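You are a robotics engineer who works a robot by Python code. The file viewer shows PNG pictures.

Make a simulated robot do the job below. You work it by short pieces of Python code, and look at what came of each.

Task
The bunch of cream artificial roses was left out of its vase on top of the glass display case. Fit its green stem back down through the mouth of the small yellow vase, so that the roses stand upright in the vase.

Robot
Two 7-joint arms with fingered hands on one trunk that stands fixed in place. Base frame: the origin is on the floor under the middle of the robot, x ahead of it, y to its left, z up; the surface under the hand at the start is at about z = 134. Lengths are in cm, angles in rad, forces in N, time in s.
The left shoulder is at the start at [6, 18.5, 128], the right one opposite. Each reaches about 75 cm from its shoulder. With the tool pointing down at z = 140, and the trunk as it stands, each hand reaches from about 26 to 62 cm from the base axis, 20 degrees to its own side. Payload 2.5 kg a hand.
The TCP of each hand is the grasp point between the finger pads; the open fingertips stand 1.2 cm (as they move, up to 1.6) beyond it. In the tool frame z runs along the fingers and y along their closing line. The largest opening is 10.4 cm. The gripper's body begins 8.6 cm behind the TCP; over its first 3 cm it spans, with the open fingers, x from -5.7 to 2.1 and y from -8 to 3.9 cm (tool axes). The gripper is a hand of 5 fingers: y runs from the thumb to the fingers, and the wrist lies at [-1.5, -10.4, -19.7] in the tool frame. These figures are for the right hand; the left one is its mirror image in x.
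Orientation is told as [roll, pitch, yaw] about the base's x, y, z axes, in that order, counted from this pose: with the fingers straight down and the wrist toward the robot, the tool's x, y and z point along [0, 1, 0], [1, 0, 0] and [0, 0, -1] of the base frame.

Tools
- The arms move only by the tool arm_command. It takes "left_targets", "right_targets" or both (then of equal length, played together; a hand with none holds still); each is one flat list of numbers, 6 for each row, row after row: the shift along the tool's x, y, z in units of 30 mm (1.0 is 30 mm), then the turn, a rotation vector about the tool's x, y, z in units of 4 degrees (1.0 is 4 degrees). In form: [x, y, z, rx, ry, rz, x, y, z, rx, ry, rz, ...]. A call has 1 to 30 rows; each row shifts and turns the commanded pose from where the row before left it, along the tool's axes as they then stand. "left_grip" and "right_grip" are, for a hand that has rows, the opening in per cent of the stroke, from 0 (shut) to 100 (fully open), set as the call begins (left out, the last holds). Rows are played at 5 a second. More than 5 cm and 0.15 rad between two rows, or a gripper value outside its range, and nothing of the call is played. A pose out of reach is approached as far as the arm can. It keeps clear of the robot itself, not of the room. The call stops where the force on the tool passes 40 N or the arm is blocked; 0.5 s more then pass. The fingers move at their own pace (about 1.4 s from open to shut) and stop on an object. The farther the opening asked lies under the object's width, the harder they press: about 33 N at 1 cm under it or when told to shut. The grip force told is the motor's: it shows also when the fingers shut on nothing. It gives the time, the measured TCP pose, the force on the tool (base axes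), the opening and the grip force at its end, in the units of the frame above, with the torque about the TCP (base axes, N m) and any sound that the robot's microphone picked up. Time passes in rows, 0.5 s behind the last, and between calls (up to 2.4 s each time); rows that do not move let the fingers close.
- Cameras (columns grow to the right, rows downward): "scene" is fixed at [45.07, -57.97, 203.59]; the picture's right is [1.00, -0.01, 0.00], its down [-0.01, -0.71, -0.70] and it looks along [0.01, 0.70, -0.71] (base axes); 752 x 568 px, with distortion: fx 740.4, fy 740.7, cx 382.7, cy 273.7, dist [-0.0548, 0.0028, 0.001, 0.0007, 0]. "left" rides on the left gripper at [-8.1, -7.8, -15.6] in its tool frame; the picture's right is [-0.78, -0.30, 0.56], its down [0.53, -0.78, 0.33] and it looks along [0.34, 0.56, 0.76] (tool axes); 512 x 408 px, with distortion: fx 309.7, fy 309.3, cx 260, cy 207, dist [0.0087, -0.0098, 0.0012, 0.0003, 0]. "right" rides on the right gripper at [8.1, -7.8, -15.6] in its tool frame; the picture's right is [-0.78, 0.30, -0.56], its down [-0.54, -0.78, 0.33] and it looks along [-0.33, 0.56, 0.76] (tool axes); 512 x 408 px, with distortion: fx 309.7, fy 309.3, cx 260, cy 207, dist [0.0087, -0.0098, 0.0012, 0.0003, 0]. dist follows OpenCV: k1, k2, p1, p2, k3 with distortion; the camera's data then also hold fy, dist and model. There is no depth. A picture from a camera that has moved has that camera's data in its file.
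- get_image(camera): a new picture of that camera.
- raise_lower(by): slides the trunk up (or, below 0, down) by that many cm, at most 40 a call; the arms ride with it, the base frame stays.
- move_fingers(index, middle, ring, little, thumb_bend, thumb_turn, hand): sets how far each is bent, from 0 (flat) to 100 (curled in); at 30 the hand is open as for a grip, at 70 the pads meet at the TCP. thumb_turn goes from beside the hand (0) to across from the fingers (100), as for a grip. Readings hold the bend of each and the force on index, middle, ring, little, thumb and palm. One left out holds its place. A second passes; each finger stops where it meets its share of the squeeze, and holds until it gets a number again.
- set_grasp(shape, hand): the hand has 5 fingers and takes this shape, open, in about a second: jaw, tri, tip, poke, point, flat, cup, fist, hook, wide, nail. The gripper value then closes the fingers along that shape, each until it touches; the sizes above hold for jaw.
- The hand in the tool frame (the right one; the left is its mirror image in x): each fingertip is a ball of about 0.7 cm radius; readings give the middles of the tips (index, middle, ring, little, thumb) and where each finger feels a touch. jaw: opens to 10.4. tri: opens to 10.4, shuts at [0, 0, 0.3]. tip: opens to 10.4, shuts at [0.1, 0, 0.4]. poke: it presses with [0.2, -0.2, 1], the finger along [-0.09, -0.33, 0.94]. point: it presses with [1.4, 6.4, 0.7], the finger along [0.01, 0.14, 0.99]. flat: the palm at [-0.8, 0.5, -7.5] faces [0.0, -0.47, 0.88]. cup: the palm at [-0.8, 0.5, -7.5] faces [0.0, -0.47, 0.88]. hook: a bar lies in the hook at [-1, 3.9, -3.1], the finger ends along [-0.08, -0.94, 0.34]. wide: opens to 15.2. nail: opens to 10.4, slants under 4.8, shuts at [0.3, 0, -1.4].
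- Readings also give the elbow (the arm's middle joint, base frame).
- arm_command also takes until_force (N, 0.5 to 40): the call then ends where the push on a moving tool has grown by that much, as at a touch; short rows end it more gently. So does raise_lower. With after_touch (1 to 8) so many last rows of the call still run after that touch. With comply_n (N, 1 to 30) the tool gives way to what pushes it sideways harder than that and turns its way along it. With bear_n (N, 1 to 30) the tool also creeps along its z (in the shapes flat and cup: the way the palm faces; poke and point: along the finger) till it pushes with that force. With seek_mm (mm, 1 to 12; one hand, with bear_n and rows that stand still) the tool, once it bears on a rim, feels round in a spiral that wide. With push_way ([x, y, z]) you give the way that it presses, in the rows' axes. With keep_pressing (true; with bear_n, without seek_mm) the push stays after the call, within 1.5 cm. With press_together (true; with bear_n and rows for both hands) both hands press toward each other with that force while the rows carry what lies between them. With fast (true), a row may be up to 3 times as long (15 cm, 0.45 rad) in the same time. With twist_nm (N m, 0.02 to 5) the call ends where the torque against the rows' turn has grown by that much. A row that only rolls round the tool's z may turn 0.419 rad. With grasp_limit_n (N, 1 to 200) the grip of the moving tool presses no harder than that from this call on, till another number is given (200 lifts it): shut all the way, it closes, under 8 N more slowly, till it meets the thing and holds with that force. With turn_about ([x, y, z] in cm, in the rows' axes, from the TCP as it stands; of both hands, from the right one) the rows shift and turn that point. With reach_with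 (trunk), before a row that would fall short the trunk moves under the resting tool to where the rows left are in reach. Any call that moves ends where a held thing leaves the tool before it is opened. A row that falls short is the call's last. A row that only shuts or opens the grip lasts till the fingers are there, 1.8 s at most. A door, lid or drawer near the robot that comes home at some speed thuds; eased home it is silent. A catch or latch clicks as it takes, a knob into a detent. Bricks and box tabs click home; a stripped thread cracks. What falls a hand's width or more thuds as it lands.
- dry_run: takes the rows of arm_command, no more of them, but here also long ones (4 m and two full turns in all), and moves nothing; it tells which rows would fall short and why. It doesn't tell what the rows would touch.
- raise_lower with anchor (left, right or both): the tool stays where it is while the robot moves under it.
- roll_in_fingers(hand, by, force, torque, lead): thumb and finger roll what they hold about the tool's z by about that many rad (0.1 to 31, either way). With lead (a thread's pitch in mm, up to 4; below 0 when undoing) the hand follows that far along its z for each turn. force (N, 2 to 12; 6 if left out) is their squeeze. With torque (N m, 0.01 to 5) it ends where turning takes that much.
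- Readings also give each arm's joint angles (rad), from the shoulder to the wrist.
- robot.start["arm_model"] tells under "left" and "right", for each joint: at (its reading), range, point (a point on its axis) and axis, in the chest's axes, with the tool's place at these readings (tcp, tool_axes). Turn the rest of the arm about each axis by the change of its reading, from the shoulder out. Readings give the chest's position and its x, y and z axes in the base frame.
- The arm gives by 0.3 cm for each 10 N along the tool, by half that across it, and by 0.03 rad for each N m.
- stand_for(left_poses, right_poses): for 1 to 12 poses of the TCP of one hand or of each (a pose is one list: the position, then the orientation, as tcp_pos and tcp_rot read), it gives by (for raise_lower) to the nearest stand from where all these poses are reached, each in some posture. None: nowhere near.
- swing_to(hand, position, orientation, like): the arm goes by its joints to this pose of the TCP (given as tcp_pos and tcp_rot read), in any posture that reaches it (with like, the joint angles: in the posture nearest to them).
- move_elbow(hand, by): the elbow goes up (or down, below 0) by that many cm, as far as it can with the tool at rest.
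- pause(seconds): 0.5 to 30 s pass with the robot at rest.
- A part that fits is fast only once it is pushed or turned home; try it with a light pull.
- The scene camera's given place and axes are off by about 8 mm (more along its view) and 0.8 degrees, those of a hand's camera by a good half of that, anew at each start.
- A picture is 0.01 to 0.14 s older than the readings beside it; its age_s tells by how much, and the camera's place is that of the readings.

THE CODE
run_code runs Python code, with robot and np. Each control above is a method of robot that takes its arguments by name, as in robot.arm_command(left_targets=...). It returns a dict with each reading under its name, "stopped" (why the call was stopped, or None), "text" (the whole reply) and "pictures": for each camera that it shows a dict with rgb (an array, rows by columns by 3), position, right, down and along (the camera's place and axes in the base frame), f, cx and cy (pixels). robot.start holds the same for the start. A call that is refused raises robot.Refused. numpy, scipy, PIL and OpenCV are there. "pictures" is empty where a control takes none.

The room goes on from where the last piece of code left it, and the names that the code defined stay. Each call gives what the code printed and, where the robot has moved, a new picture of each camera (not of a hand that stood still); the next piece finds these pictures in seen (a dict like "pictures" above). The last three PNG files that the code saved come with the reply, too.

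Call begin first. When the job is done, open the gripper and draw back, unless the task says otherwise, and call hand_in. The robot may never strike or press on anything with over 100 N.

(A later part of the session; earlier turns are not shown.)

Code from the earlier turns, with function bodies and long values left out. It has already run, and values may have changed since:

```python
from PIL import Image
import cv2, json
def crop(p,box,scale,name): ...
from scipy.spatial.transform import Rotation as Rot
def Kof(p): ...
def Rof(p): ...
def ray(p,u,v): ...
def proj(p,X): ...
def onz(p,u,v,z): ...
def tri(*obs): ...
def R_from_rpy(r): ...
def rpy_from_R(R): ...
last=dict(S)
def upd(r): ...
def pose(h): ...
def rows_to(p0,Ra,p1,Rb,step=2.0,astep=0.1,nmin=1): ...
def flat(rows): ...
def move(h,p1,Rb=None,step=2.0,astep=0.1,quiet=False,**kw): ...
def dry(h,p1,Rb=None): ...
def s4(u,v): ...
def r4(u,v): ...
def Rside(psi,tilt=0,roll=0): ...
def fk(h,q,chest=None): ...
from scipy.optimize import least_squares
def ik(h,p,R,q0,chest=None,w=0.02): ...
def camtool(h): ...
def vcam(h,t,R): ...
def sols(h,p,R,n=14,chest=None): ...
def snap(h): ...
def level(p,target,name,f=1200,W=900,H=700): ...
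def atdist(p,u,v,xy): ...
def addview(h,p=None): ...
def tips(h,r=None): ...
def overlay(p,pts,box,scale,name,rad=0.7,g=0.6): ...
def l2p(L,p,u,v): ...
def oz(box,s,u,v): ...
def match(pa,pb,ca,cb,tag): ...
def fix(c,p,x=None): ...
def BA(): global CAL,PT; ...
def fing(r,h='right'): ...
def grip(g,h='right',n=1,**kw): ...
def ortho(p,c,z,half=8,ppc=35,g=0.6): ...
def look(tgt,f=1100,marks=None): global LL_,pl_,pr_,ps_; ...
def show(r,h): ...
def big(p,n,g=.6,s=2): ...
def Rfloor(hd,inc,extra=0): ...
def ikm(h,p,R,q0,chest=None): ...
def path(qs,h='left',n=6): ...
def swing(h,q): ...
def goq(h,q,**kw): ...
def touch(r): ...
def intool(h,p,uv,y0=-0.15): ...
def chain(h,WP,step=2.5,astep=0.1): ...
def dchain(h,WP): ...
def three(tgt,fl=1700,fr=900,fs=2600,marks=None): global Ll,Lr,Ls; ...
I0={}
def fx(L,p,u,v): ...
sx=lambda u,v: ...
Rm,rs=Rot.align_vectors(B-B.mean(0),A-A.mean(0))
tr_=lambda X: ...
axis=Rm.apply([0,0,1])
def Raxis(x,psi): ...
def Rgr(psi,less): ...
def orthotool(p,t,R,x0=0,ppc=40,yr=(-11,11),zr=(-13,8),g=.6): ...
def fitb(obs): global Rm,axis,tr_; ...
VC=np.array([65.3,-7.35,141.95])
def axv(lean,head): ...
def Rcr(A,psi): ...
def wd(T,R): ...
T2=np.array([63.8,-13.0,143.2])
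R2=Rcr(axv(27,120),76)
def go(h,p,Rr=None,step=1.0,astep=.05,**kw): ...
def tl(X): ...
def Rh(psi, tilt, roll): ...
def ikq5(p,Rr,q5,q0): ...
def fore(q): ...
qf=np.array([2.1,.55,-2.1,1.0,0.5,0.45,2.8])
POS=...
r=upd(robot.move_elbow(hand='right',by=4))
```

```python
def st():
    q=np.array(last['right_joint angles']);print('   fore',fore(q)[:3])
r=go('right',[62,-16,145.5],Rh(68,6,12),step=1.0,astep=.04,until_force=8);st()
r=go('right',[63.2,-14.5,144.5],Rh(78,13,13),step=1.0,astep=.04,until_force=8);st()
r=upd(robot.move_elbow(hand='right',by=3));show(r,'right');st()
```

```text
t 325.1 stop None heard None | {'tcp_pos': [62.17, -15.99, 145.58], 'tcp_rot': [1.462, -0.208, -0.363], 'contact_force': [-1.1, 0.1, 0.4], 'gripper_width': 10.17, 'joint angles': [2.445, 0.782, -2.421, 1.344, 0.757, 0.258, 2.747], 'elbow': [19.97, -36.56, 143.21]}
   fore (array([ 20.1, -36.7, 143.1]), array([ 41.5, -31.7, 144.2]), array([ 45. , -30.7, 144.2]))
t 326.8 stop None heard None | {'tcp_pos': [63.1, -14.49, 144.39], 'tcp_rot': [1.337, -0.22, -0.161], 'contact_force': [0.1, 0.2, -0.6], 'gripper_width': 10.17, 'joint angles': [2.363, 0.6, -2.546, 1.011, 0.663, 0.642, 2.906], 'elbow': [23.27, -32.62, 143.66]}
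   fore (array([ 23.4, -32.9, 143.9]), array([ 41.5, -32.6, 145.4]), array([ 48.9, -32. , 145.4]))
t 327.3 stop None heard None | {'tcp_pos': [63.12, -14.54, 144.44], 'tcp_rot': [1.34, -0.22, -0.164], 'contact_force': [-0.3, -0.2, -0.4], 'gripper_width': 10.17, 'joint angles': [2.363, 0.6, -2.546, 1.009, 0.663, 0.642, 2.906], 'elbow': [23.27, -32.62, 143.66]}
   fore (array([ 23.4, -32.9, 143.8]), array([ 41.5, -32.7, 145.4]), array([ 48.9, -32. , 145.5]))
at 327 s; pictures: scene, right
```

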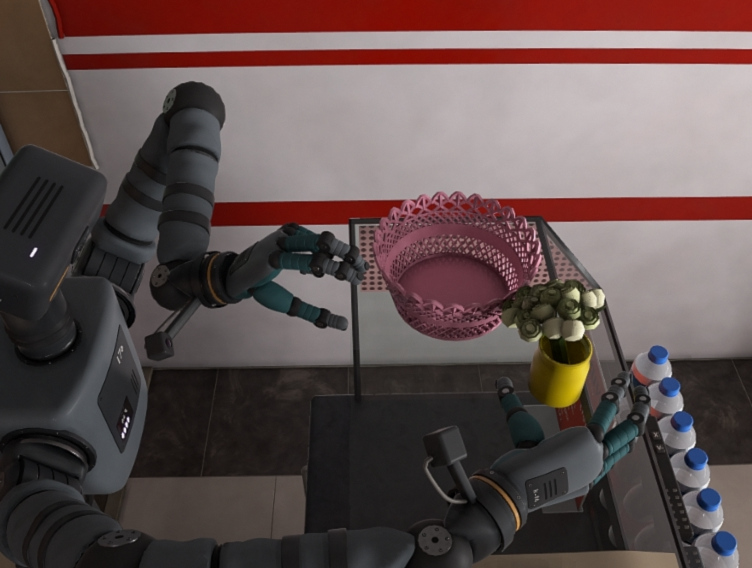

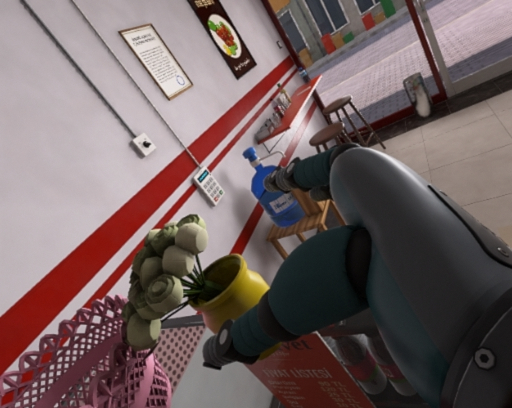

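```python
Rc=Rh(80,14,13);Tc=np.array([65.4,-4.7,140.2])
for z in(134.5,138,140,141.95):
    print(z,(Rc.T@(np.array([VC[0],VC[1],z])-Tc)).round(2))
r=go('right',Tc-Rc[:,2]*6.5,Rc,step=.8,astep=.04,until_force=5);st()
r=go('right',Tc-Rc[:,2]*2.5,Rc,step=.5,astep=.04,until_force=3);st();fing(r)
print(tips('right').round(1))
three([64,-7,142],fl=1400,fr=500,fs=2200,marks=tips('right'))
```

```text
134.5 [-6.09 -1.03 -1.17]
138 [-2.78 -0.27 -2.02]
140 [-0.89  0.17 -2.5 ]
141.95 [ 0.95  0.59 -2.97]
t 330.3 stop None heard None | {'tcp_pos': [64.22, -11.02, 141.78], 'tcp_rot': [1.315, -0.224, -0.114], 'contact_force': [0.3, 0.1, 0.5], 'gripper_width': 10.17, 'joint angles': [2.239, 0.576, -2.389, 0.991, 0.567, 0.592, 2.89], 'elbow': [25.35, -31.99, 141.77]}
   fore (array([ 25.5, -32.1, 141.8]), array([ 41.5, -30.7, 143. ]), array([ 50.8, -29. , 143. ]))
t 332.6 stop None heard None | {'tcp_pos': [65.03, -7.02, 140.85], 'tcp_rot': [1.325, -0.223, -0.115], 'contact_force': [0.1, -0.4, -0.4], 'gripper_width': 10.17, 'joint angles': [2.192, 0.517, -2.325, 1.014, 0.597, 0.492, 2.855], 'elbow': [26.56, -30.5, 141.7]}
   fore (array([ 26.7, -30.6, 141.5]), array([ 41.5, -28. , 142.3]), array([ 51.7, -25. , 141.9]))
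fingers w 10.17 bend [28.0, 20.0, 20.0, 20.0, 33.0, 97.0] 
 tips [[0.68, 6.04, 0.22], [-1.08, 7.61, 0.07], [-2.87, 7.42, -0.44], [-4.64, 6.44, -2.42], [0.1, -5.62, 0.27]] F [0.1, 0.0, 0.1, 0.1, 0.1, 0.0]
[[ 70.8  -7.3 142.8]
 [ 72.6  -8.1 141.5]
 [ 72.7  -9.  139.9]
 [ 71.7 -11.3 138.5]
 [ 59.6  -6.1 139.6]]
at 333 s; pictures: scene, right, a.png
```

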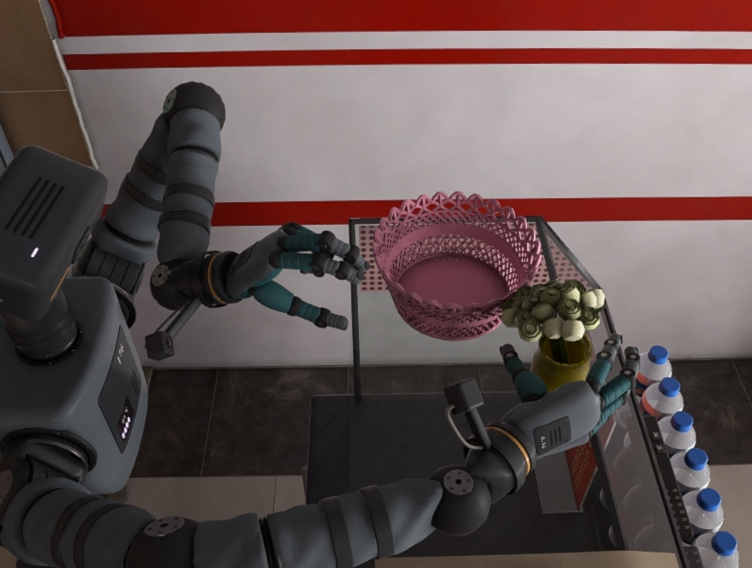

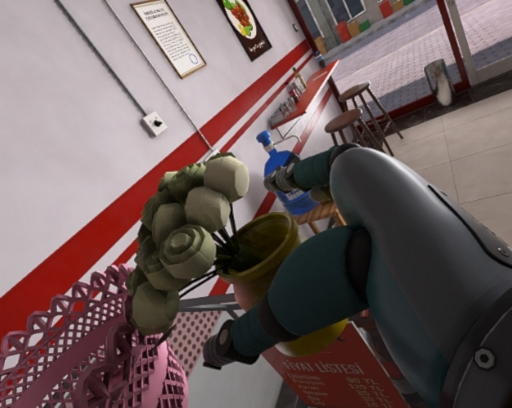

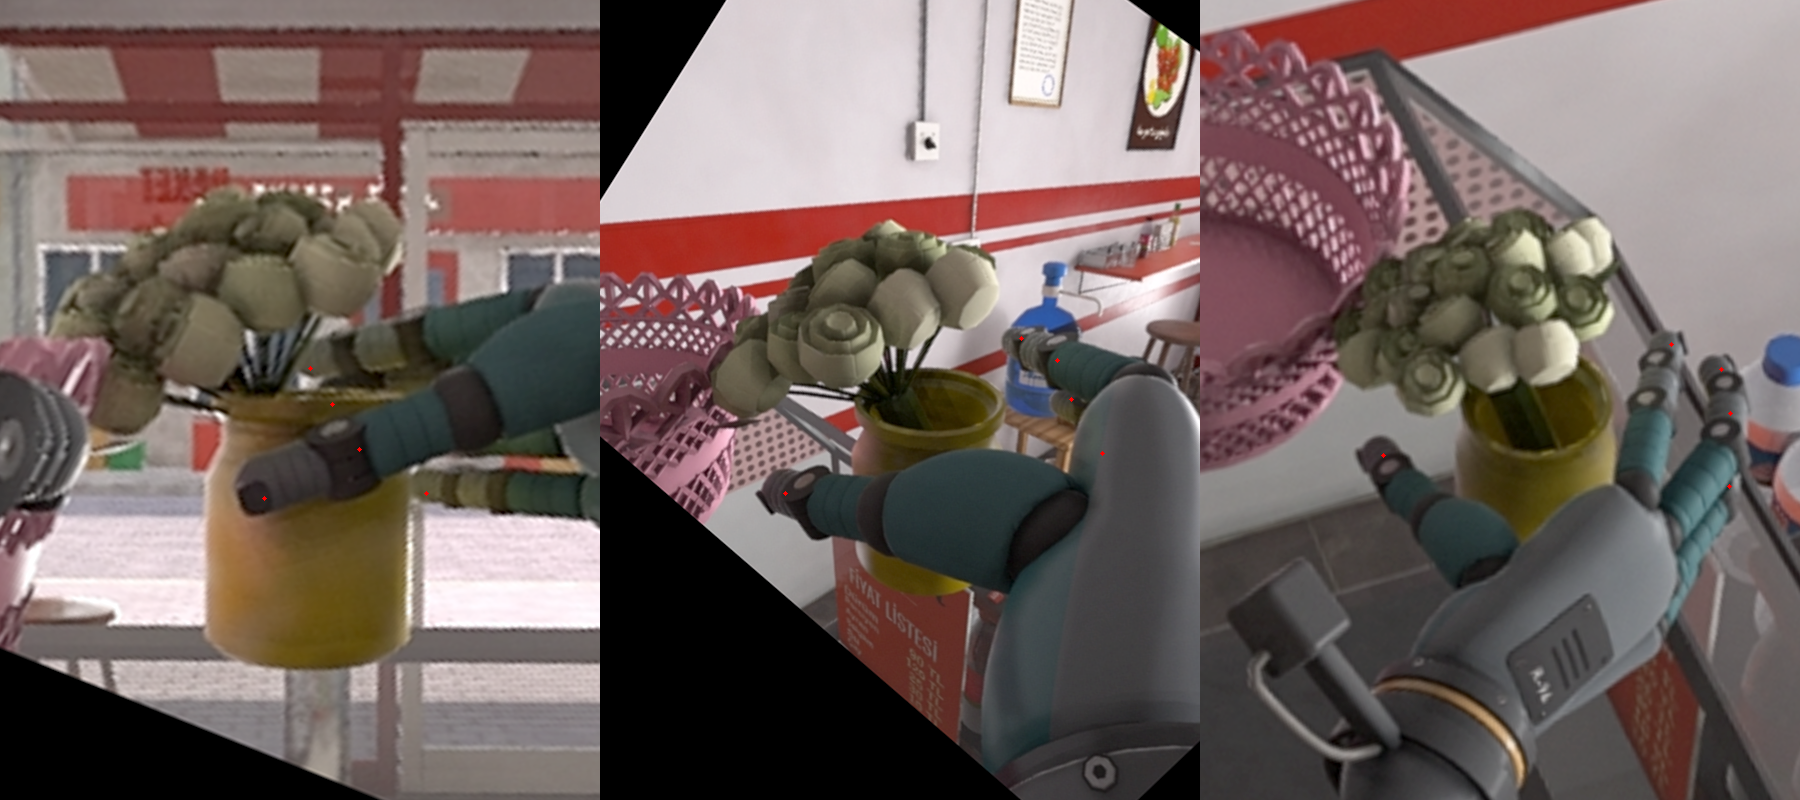

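```python
r=upd(robot.move_fingers(hand='right',thumb_turn=88));fing(r)
print(tips('right').round(1))
three([64,-7,142],fl=1400,fr=500,fs=2200,marks=tips('right'))
```

```text
fingers w 10.41 bend [28.0, 20.0, 20.0, 20.0, 33.0, 86.0] 
 tips [[0.68, 6.04, 0.22], [-1.08, 7.61, 0.07], [-2.87, 7.42, -0.44], [-4.64, 6.44, -2.42], [1.77, -5.78, 0.17]] F [0.0, 0.1, 0.1, 0.1, 0.1, 0.1]
[[ 70.8  -7.3 142.8]
 [ 72.6  -8.1 141.5]
 [ 72.7  -9.1 139.9]
 [ 71.7 -11.3 138.5]
 [ 59.1  -5.8 141.3]]
at 334 s; pictures: scene, a.png
```

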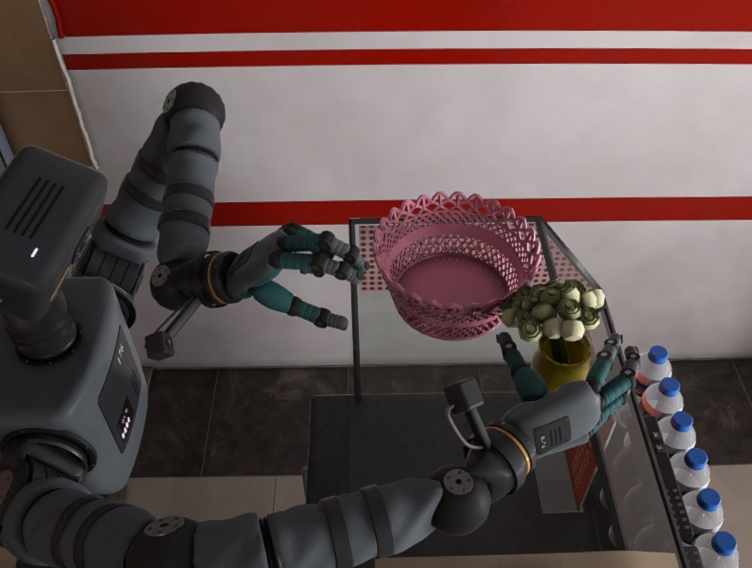

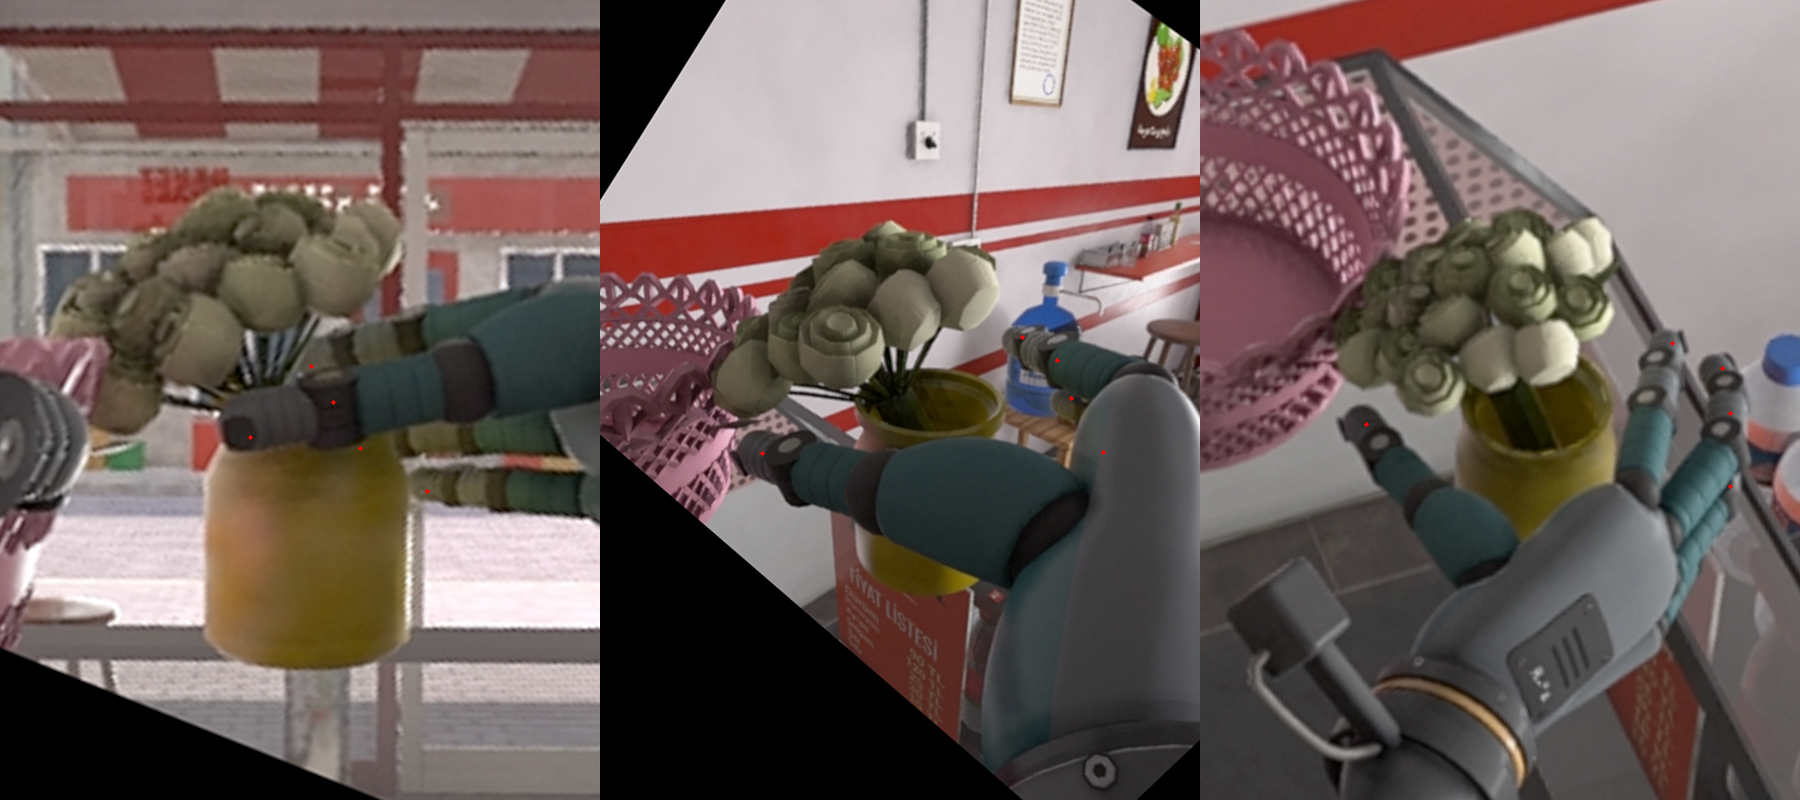

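```python
r=upd(robot.move_fingers(hand='right',thumb_turn=99));fing(r)
Rc=Rh(80,11,13);Tc=np.array([65.4,-4.7,140.5])
r=go('right',Tc,Rc,step=.4,astep=.02,until_force=3);st();fing(r)
r=upd(robot.move_fingers(hand='right',thumb_bend=40,index=36));fing(r)
print(tips('right').round(1))
three([64,-7,142],fl=1400,fr=500,fs=2200,marks=tips('right'))
```

```text
fingers w 10.24 bend [28.0, 20.0, 20.0, 20.0, 33.0, 97.0] 
 tips [[0.68, 6.04, 0.22], [-1.08, 7.61, 0.07], [-2.87, 7.42, -0.44], [-4.64, 6.44, -2.42], [0.23, -5.6, 0.26]] F [0.0, 0.0, 0.1, 0.0, 0.0, 0.1]
t 336.3 stop None heard None | {'tcp_pos': [65.47, -4.52, 140.54], 'tcp_rot': [1.372, -0.222, -0.132], 'contact_force': [0.4, 0.3, -0.4], 'gripper_width': 10.21, 'joint angles': [2.136, 0.501, -2.234, 1.045, 0.641, 0.405, 2.793], 'elbow': [27.13, -29.88, 140.45]}
   fore (array([ 27.5, -30.1, 140.5]), array([ 41.5, -26.5, 141.1]), array([ 52. , -22.5, 140.6]))
fingers w 10.21 bend [28.0, 20.0, 20.0, 20.0, 33.0, 97.0] 
 tips [[0.68, 6.04, 0.22], [-1.08, 7.61, 0.07], [-2.87, 7.42, -0.44], [-4.64, 6.44, -2.42], [0.23, -5.6, 0.26]] F [0.0, 0.0, 0.1, 0.0, 0.0, 0.1]
fingers w 8.38 bend [36.0, 20.0, 20.0, 20.0, 35.0, 97.0] 
 tips [[0.64, 5.28, 0.44], [-1.08, 7.61, 0.07], [-2.87, 7.42, -0.44], [-4.64, 6.44, -2.42], [0.22, -4.62, 0.34]] F [0.0, 0.0, 0.0, 0.1, 0.1, 0.0]
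[[ 70.6  -4.7 142.3]
 [ 73.1  -5.8 141.2]
 [ 73.1  -6.7 139.5]
 [ 72.2  -8.8 138. ]
 [ 61.   -3.7 139.7]]
at 337 s; pictures: scene, right, a.png
```

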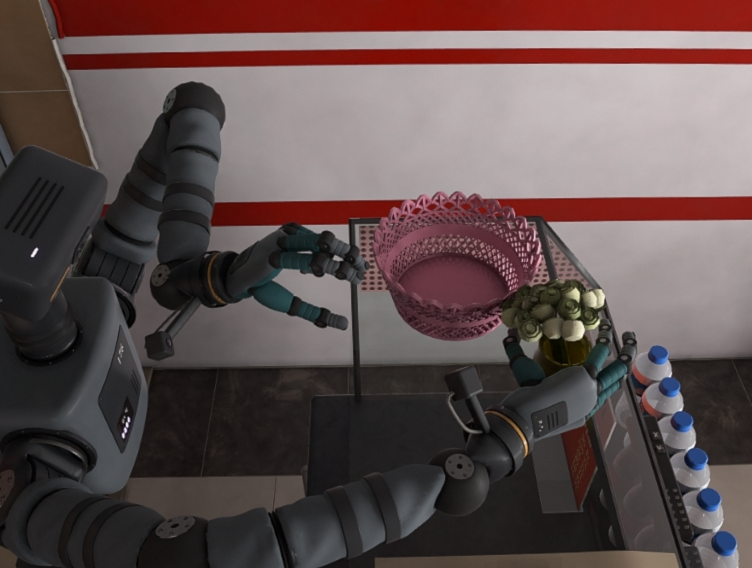

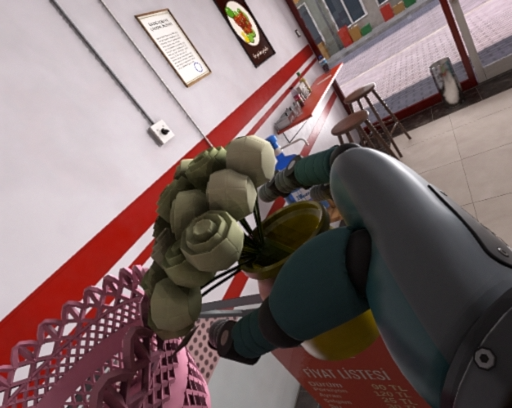

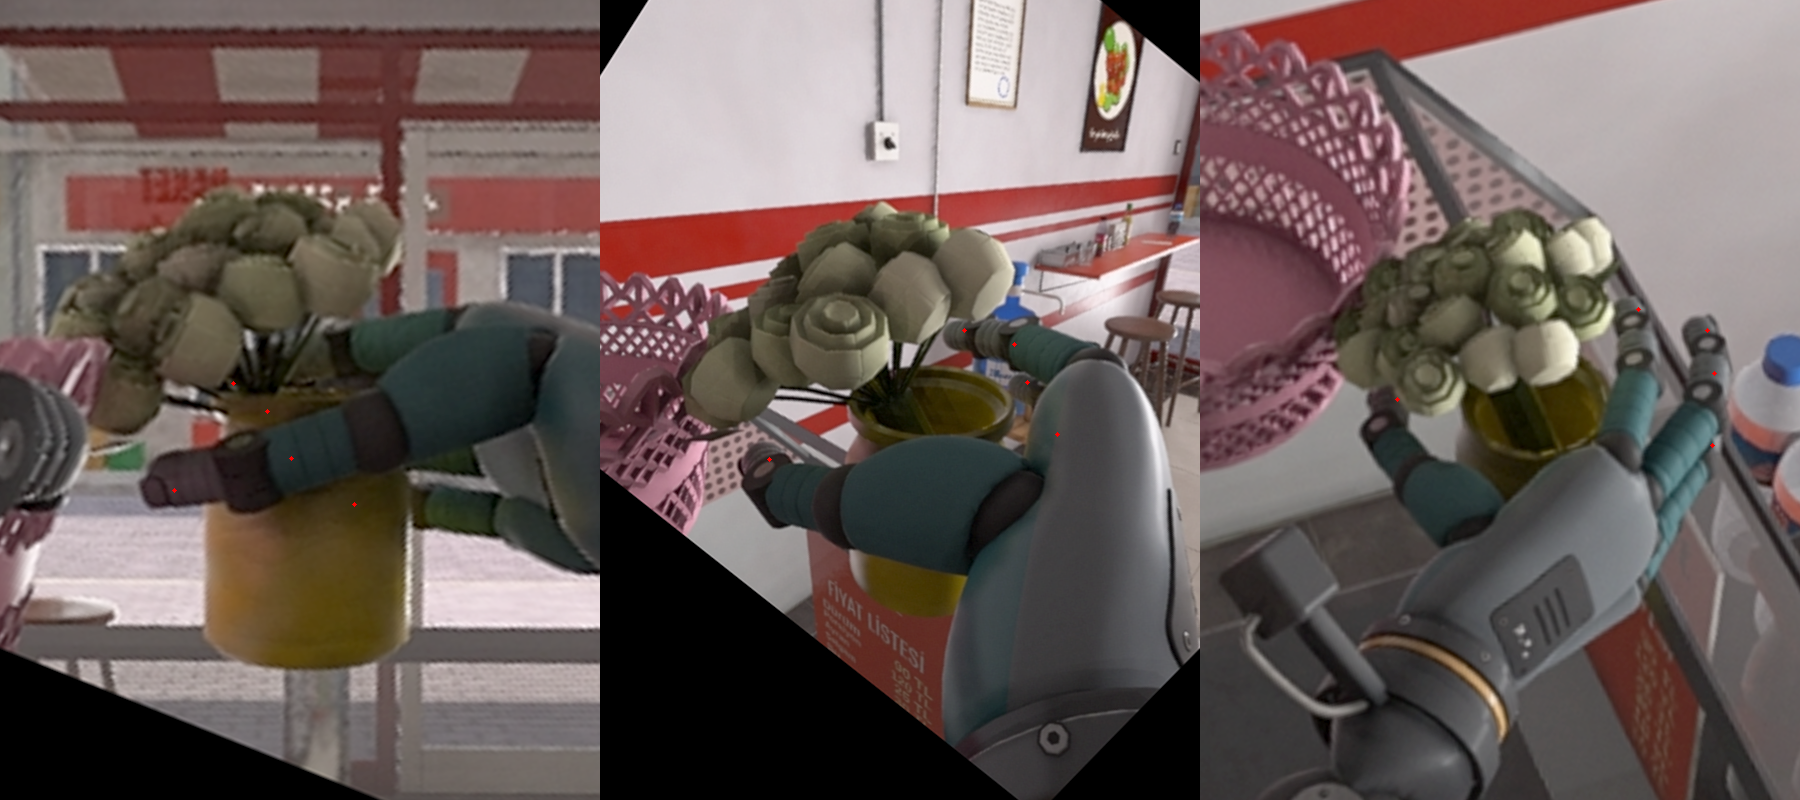

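```python
r=go('right',[65.4,-4.6,141.15],Rh(80,10,13),step=.3,astep=.02,until_force=3);st()
r=upd(robot.move_fingers(hand='right',index=48));fing(r)
print(tips('right').round(1));touch(r)
three([64,-7,142],fl=1400,fr=500,fs=2200,marks=tips('right'))
```

```text
t 338.0 stop None heard None | {'tcp_pos': [65.28, -4.39, 140.96], 'tcp_rot': [1.391, -0.216, -0.134], 'contact_force': [0.1, 0.7, 0.0], 'gripper_width': 8.38, 'joint angles': [2.14, 0.503, -2.227, 1.044, 0.648, 0.403, 2.801], 'elbow': [27.2, -29.92, 140.92]}
   fore (array([ 27.4, -30.1, 140.6]), array([ 41.5, -26.5, 141.3]), array([ 51.9, -22.5, 141. ]))
fingers w 6.82 bend [48.0, 20.0, 20.0, 20.0, 36.0, 97.0] 
 tips [[0.59, 3.63, 0.39], [-1.08, 7.61, 0.07], [-2.87, 7.42, -0.44], [-4.64, 6.44, -2.42], [0.22, -4.62, 0.34]] F [0.0, 0.0, 0.1, 0.0, 0.0, 0.0]
[[ 68.7  -4.3 142.2]
 [ 72.8  -5.5 141.5]
 [ 72.9  -6.3 139.9]
 [ 72.   -8.5 138.3]
 [ 60.8  -3.4 140.1]]
['left_mean force: [-0.01, -0.03, -0.23]', 'right_mean force: [0.05, 0.04, -0.2]']
at 339 s; pictures: scene, right, a.png
```

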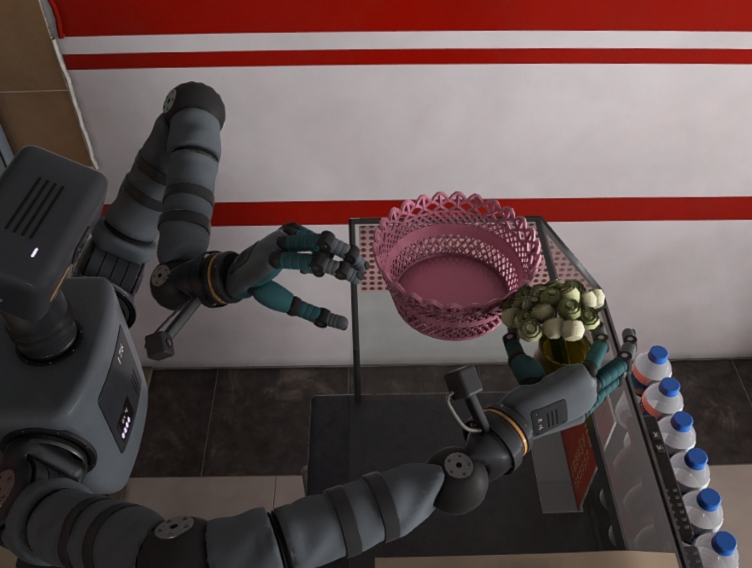

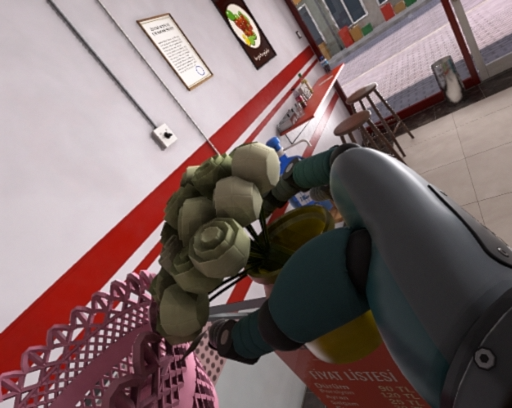

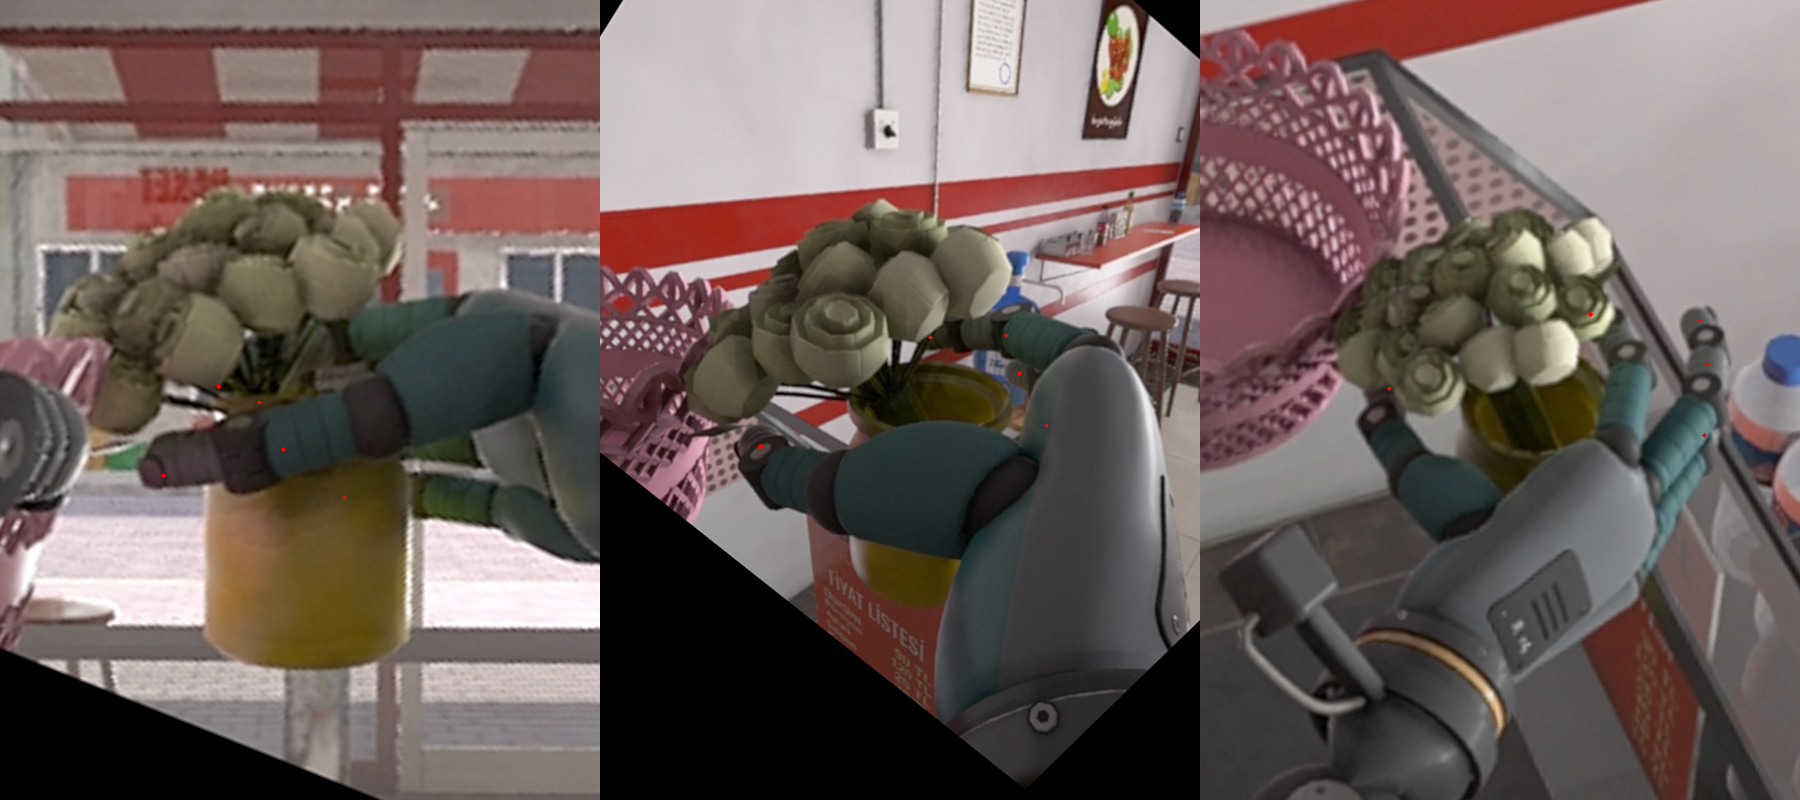

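```python
def look():
    print(tips('right')[[0,4]].round(1))
    three([64,-7,142],fl=1400,fr=500,fs=2200,marks=tips('right'))
r=go('right',[65.35,-4.55,141.8],Rh(80,6,12),step=.2,astep=.015,until_force=3);st()
r=upd(robot.pause(seconds=1));touch(r);fing(r);look()
```

```text
t 340.2 stop None heard None | {'tcp_pos': [65.54, -4.78, 141.82], 'tcp_rot': [1.463, -0.212, -0.156], 'contact_force': [-0.1, -0.2, -0.1], 'gripper_width': 6.81, 'joint angles': [2.1, 0.529, -2.152, 1.054, 0.684, 0.379, 2.758], 'elbow': [27.56, -30.87, 139.72]}
   fore (array([ 27.6, -30.7, 139.7]), array([ 41.5, -26.9, 140.6]), array([ 51.9, -22.7, 140.4]))
['left_mean force: [-0.08, -0.05, -0.03]', 'right_mean force: [0.0, -0.1, -0.37]']
fingers w 6.81 bend [48.0, 20.0, 20.0, 20.0, 36.0, 97.0] 
 tips [[0.59, 3.63, 0.39], [-1.08, 7.61, 0.07], [-2.87, 7.42, -0.44], [-4.64, 6.44, -2.42], [0.22, -4.62, 0.34]] F [0.2, 0.0, 0.0, 0.0, 0.2, 0.1]
[[ 68.9  -4.8 143.1]
 [ 61.   -3.7 141. ]]
at 341 s; pictures: scene, right, a.png
```

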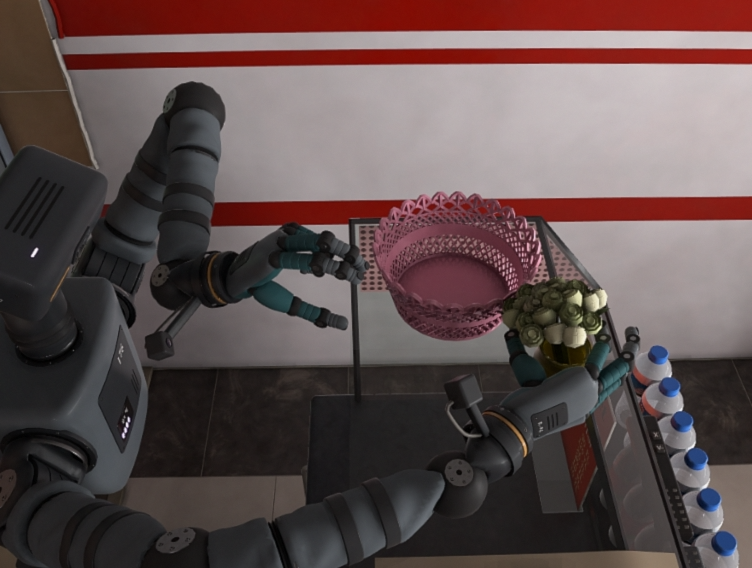

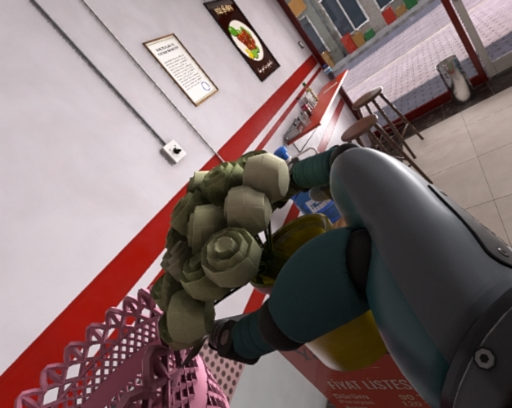

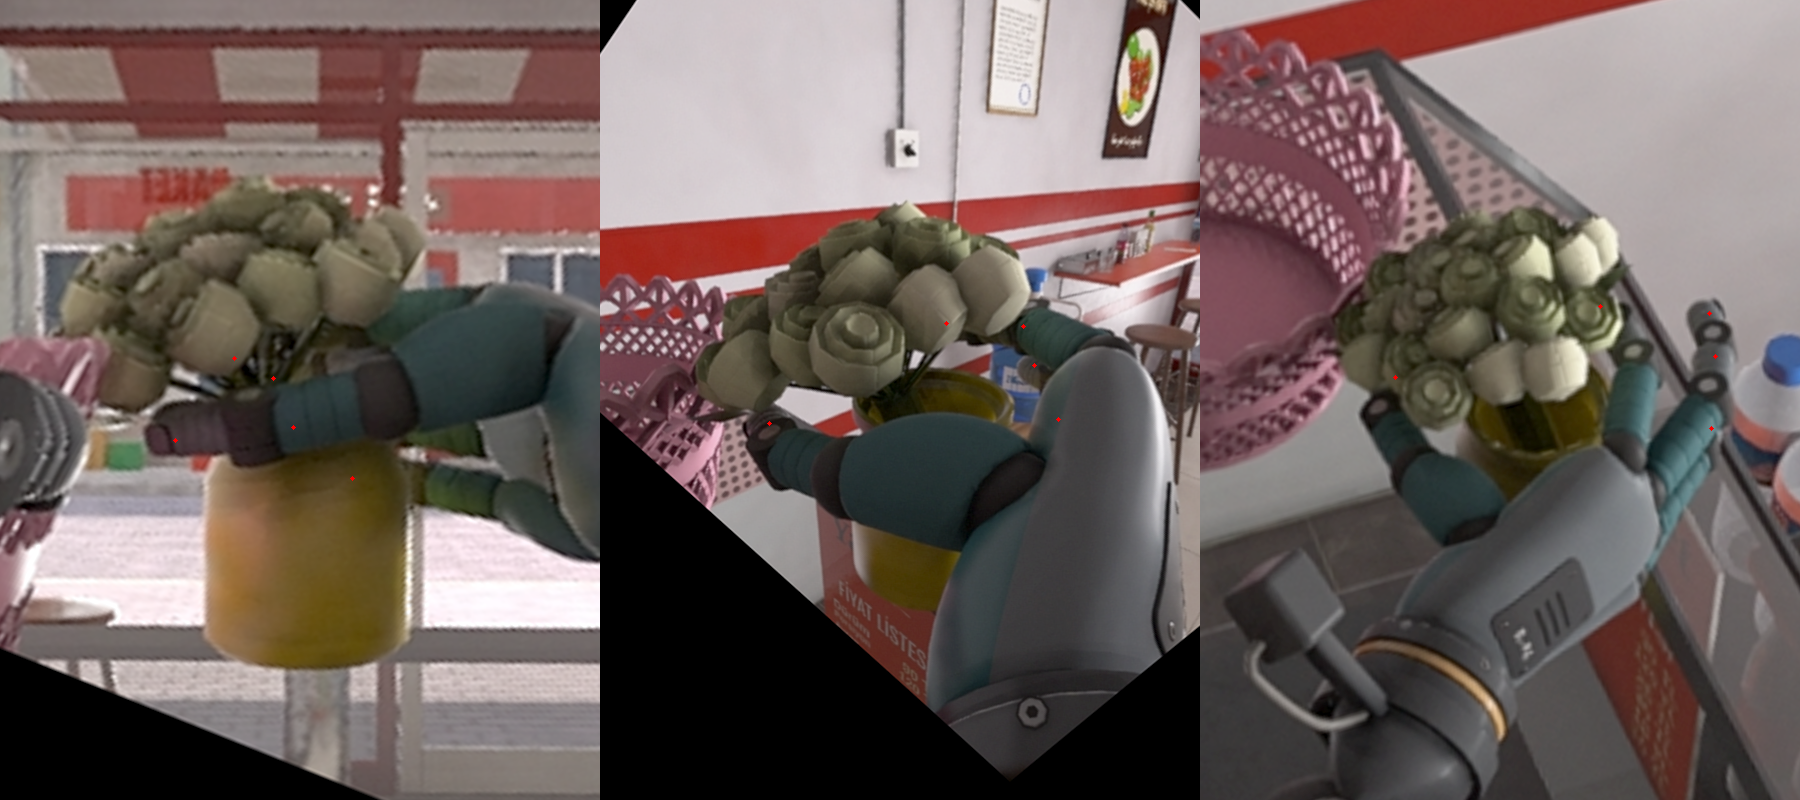

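```python
fitb(dict(b=[(Lr,140,372),(Ls,165,362),(Ll,213,328)],c=[(Lr,203,335),(Ll,278,288)],d=[(Lr,258,345),(Ls,233,392),(Ll,355,283)],e=[(Lr,326,305),(Ls,300,373)],f=[(Lr,392,292),(Ls,355,368)],g=[(Ls,393,317),(Lr,390,270)]))
r=go('right',[65.6,-5.3,142.3],Rh(80,3,8),step=.2,astep=.015,until_force=3);st()
r=upd(robot.pause(seconds=1));touch(r);fing(r);look()
```

```text
b [ 59.49  -4.94 143.84] [0.17, 0.08, 0.23]
c [ 60.75  -6.49 144.98] [0.12, 0.12]
d [ 60.94  -8.5  145.15] [0.15, 0.07, 0.09]
e [ 63.31  -8.74 145.61] [0.05, 0.05]
f [ 65.17  -9.46 145.81] [0.03, 0.03]
g [ 67.34  -7.78 145.93] [0.07, 0.07]
res 0.39 lean 20.4 toward 114.0 top [ 64.43  -5.7  141.44] bot [ 65.42  -8.03 134.52]
t 343.2 stop None heard None | {'tcp_pos': [65.57, -5.49, 142.34], 'tcp_rot': [1.524, -0.138, -0.164], 'contact_force': [-0.4, 0.0, 0.1], 'gripper_width': 6.81, 'joint angles': [2.11, 0.531, -2.176, 1.045, 0.71, 0.398, 2.845], 'elbow': [27.44, -30.54, 139.99]}
   fore (array([ 27.5, -30.8, 139.9]), array([ 41.5, -27.2, 140.7]), array([ 51.9, -23.2, 140.5]))
['left_mean force: [0.06, 0.18, 0.0]', 'right_mean force: [-0.01, -0.05, -0.2]']
fingers w 6.81 bend [48.0, 20.0, 20.0, 20.0, 36.0, 97.0] 
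 tips [[0.59, 3.63, 0.39], [-1.08, 7.61, 0.07], [-2.87, 7.42, -0.44], [-4.64, 6.44, -2.42], [0.22, -4.62, 0.34]] F [0.2, 0.1, 0.0, 0.0, 0.2, 0.0]
[[ 69.1  -5.6 143.4]
 [ 61.1  -4.3 141.9]]
at 344 s; pictures: scene, right, a.png
```

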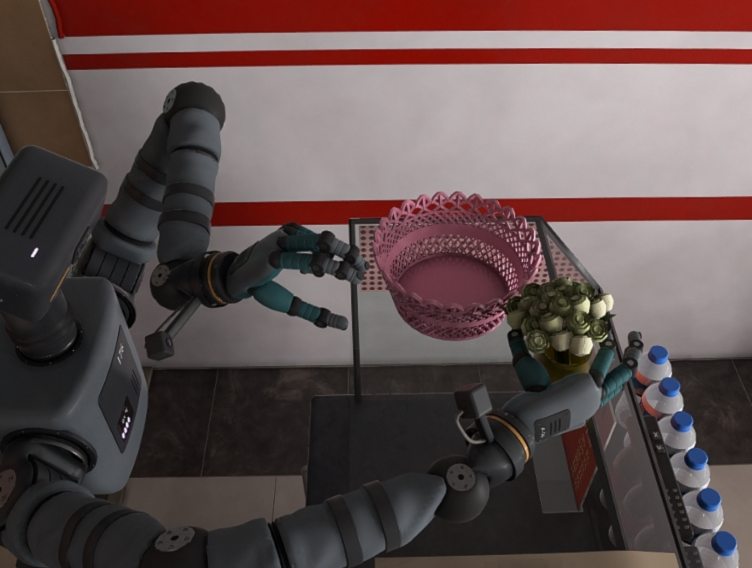

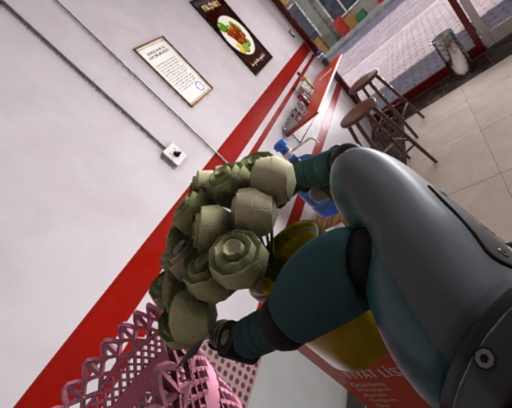

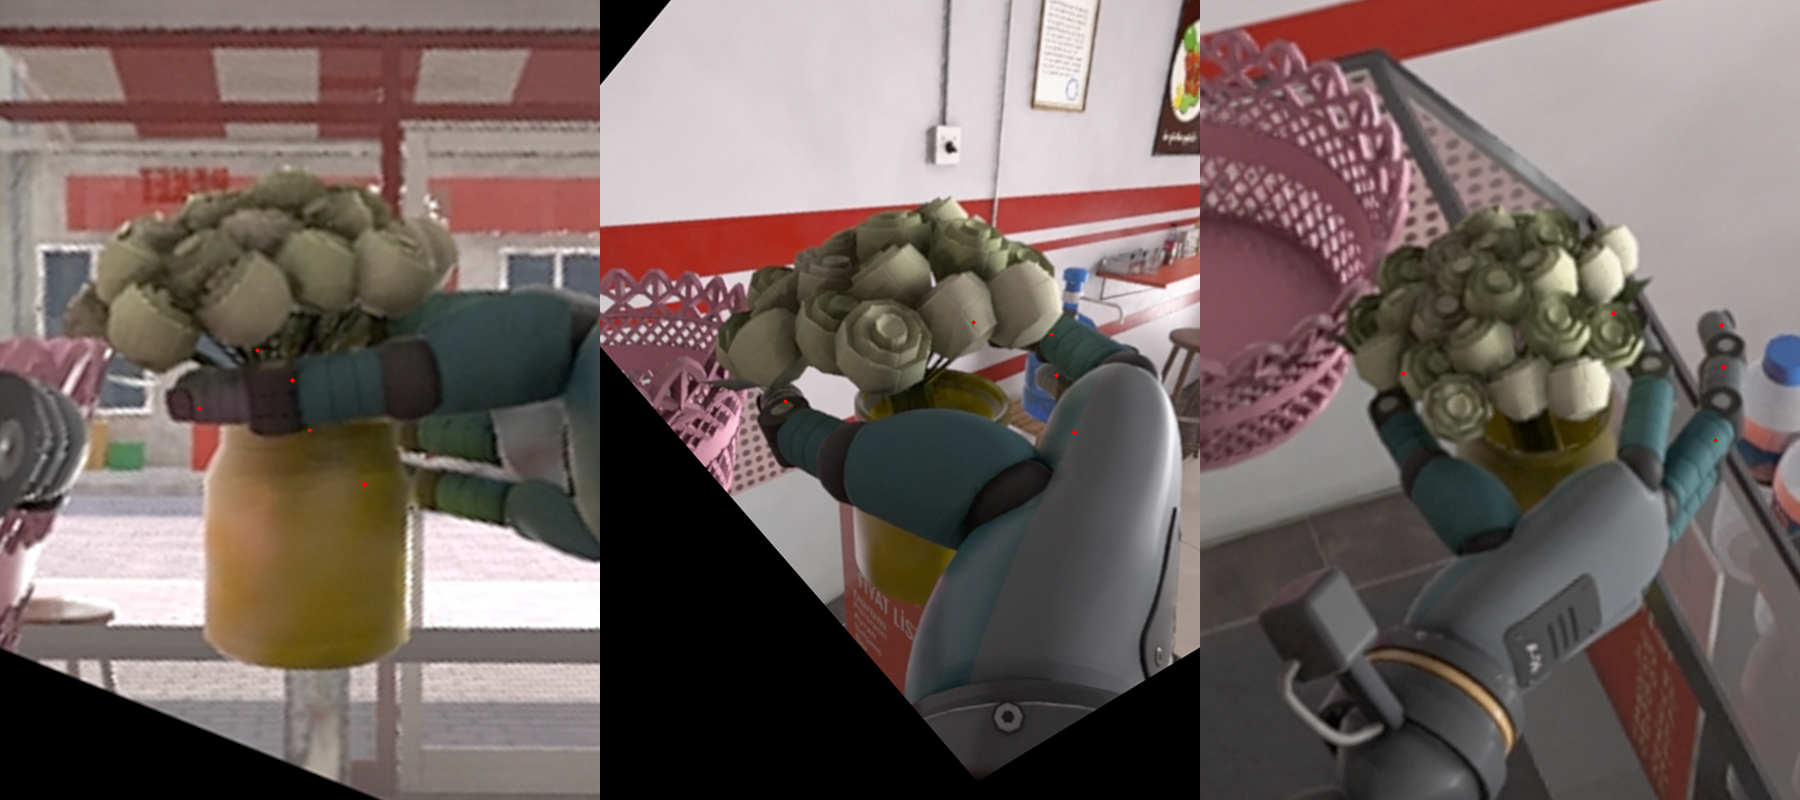

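```python
fitb(dict(b=[(Lr,165,347),(Ls,180,358),(Ll,247,298)],c=[(Lr,225,333),(Ll,322,270)],d=[(Lr,282,345),(Ls,255,408),(Ll,397,273)],e=[(Lr,357,311),(Ls,318,388)],f=[(Lr,427,303),(Ls,380,388)],g=[(Ls,412,338),(Lr,422,275)]))
def fit2(obs,quiet=False):
    global tr_,axis
    C0=PT['stem_top']
    def mk(x): 
        Rx=Rot.from_rotvec(x[3:]);return (lambda X:Rx.apply(np.array(X)-C0)+x[:3]),Rx
    def f(x):
        t,_=mk(x);e=[]
        for n,o in obs.items():
            X=t(I0[n])
            for L,u,v in o:
                d=(X-L['position'])@L['along'];e+=list((proj(L,X)[0]-[u,v])*d/L['f'])
        return np.array(e)
    s=least_squares(f,np.r_[tr_(C0),Rm.as_rotvec()]);tr_,Rx=mk(s.x);axis=Rx.apply([0,0,1])
    print('rms',np.sqrt((s.fun**2).mean()).round(2),'lean',np.degrees(np.arccos(axis[2])).round(1),'toward',np.degrees(np.arctan2(axis[1],axis[0])).round(),'top',tr_(PT['stem_top']).round(2),'bot',tr_(PT['stem_bot']).round(2))
fit2(dict(a=[(Ll,153,328)],b=[(Lr,165,347),(Ls,180,358),(Ll,247,298)],c=[(Lr,225,333),(Ll,322,270)],d=[(Lr,282,345),(Ls,255,408),(Ll,397,273)],e=[(Lr,357,311),(Ls,318,388)],f=[(Lr,427,303),(Ls,380,388)],g=[(Ls,412,338),(Lr,422,275)]))
def ov():
    ims=[L['rgb'].copy() for L in(Ll,Lr,Ls)]
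    for im,L in zip(ims,(Ll,Lr,Ls)):
        for k,X in I0.items():
            uv=proj(L,tr_(X))[0]
            cv2.circle(im,tuple(int(x) for x in uv),3,(255,0,0),-1);cv2.putText(im,k,(int(uv[0])+4,int(uv[1])),0,0.7,(255,255,0),2)
        for t in np.linspace(0,1,8):
            uv=proj(L,tr_(PT['stem_top']*t+(1-t)*PT['stem_bot']))[0];cv2.circle(im,tuple(int(x) for x in uv),2,(0,255,255),-1)
        for a in np.arange(0,6.28,.3):
            uv=proj(L,VC+[2.8*np.cos(a),2.8*np.sin(a),0])[0];cv2.circle(im,tuple(int(x) for x in uv),1,(0,0,255),-1)
    Image.fromarray(np.hstack(ims)).save('a.png')
three([64.8,-7,143],fl=2000,fr=750,fs=3600)
ov()
```

```text
b [ 59.87  -5.74 144.65] [0.17, 0.05, 0.17]
c [ 60.77  -7.67 145.4 ] [0.19, 0.19]
d [ 61.26  -9.62 145.41] [0.13, 0.06, 0.1]
e [ 63.62  -9.79 145.74] [0.01, 0.01]
f [ 65.65 -10.54 145.75] [0.03, 0.03]
g [ 67.52  -8.93 146.02] [0.04, 0.04]
res 0.27 lean 12.3 toward 124.0 top [ 64.59  -6.22 142.  ] bot [ 65.39  -7.5  134.79]
rms 0.12 lean 12.3 toward 134.0 top [ 64.76  -6.22 142.18] bot [ 65.78  -7.32 134.96]
at 344 s; pictures: a.png
```

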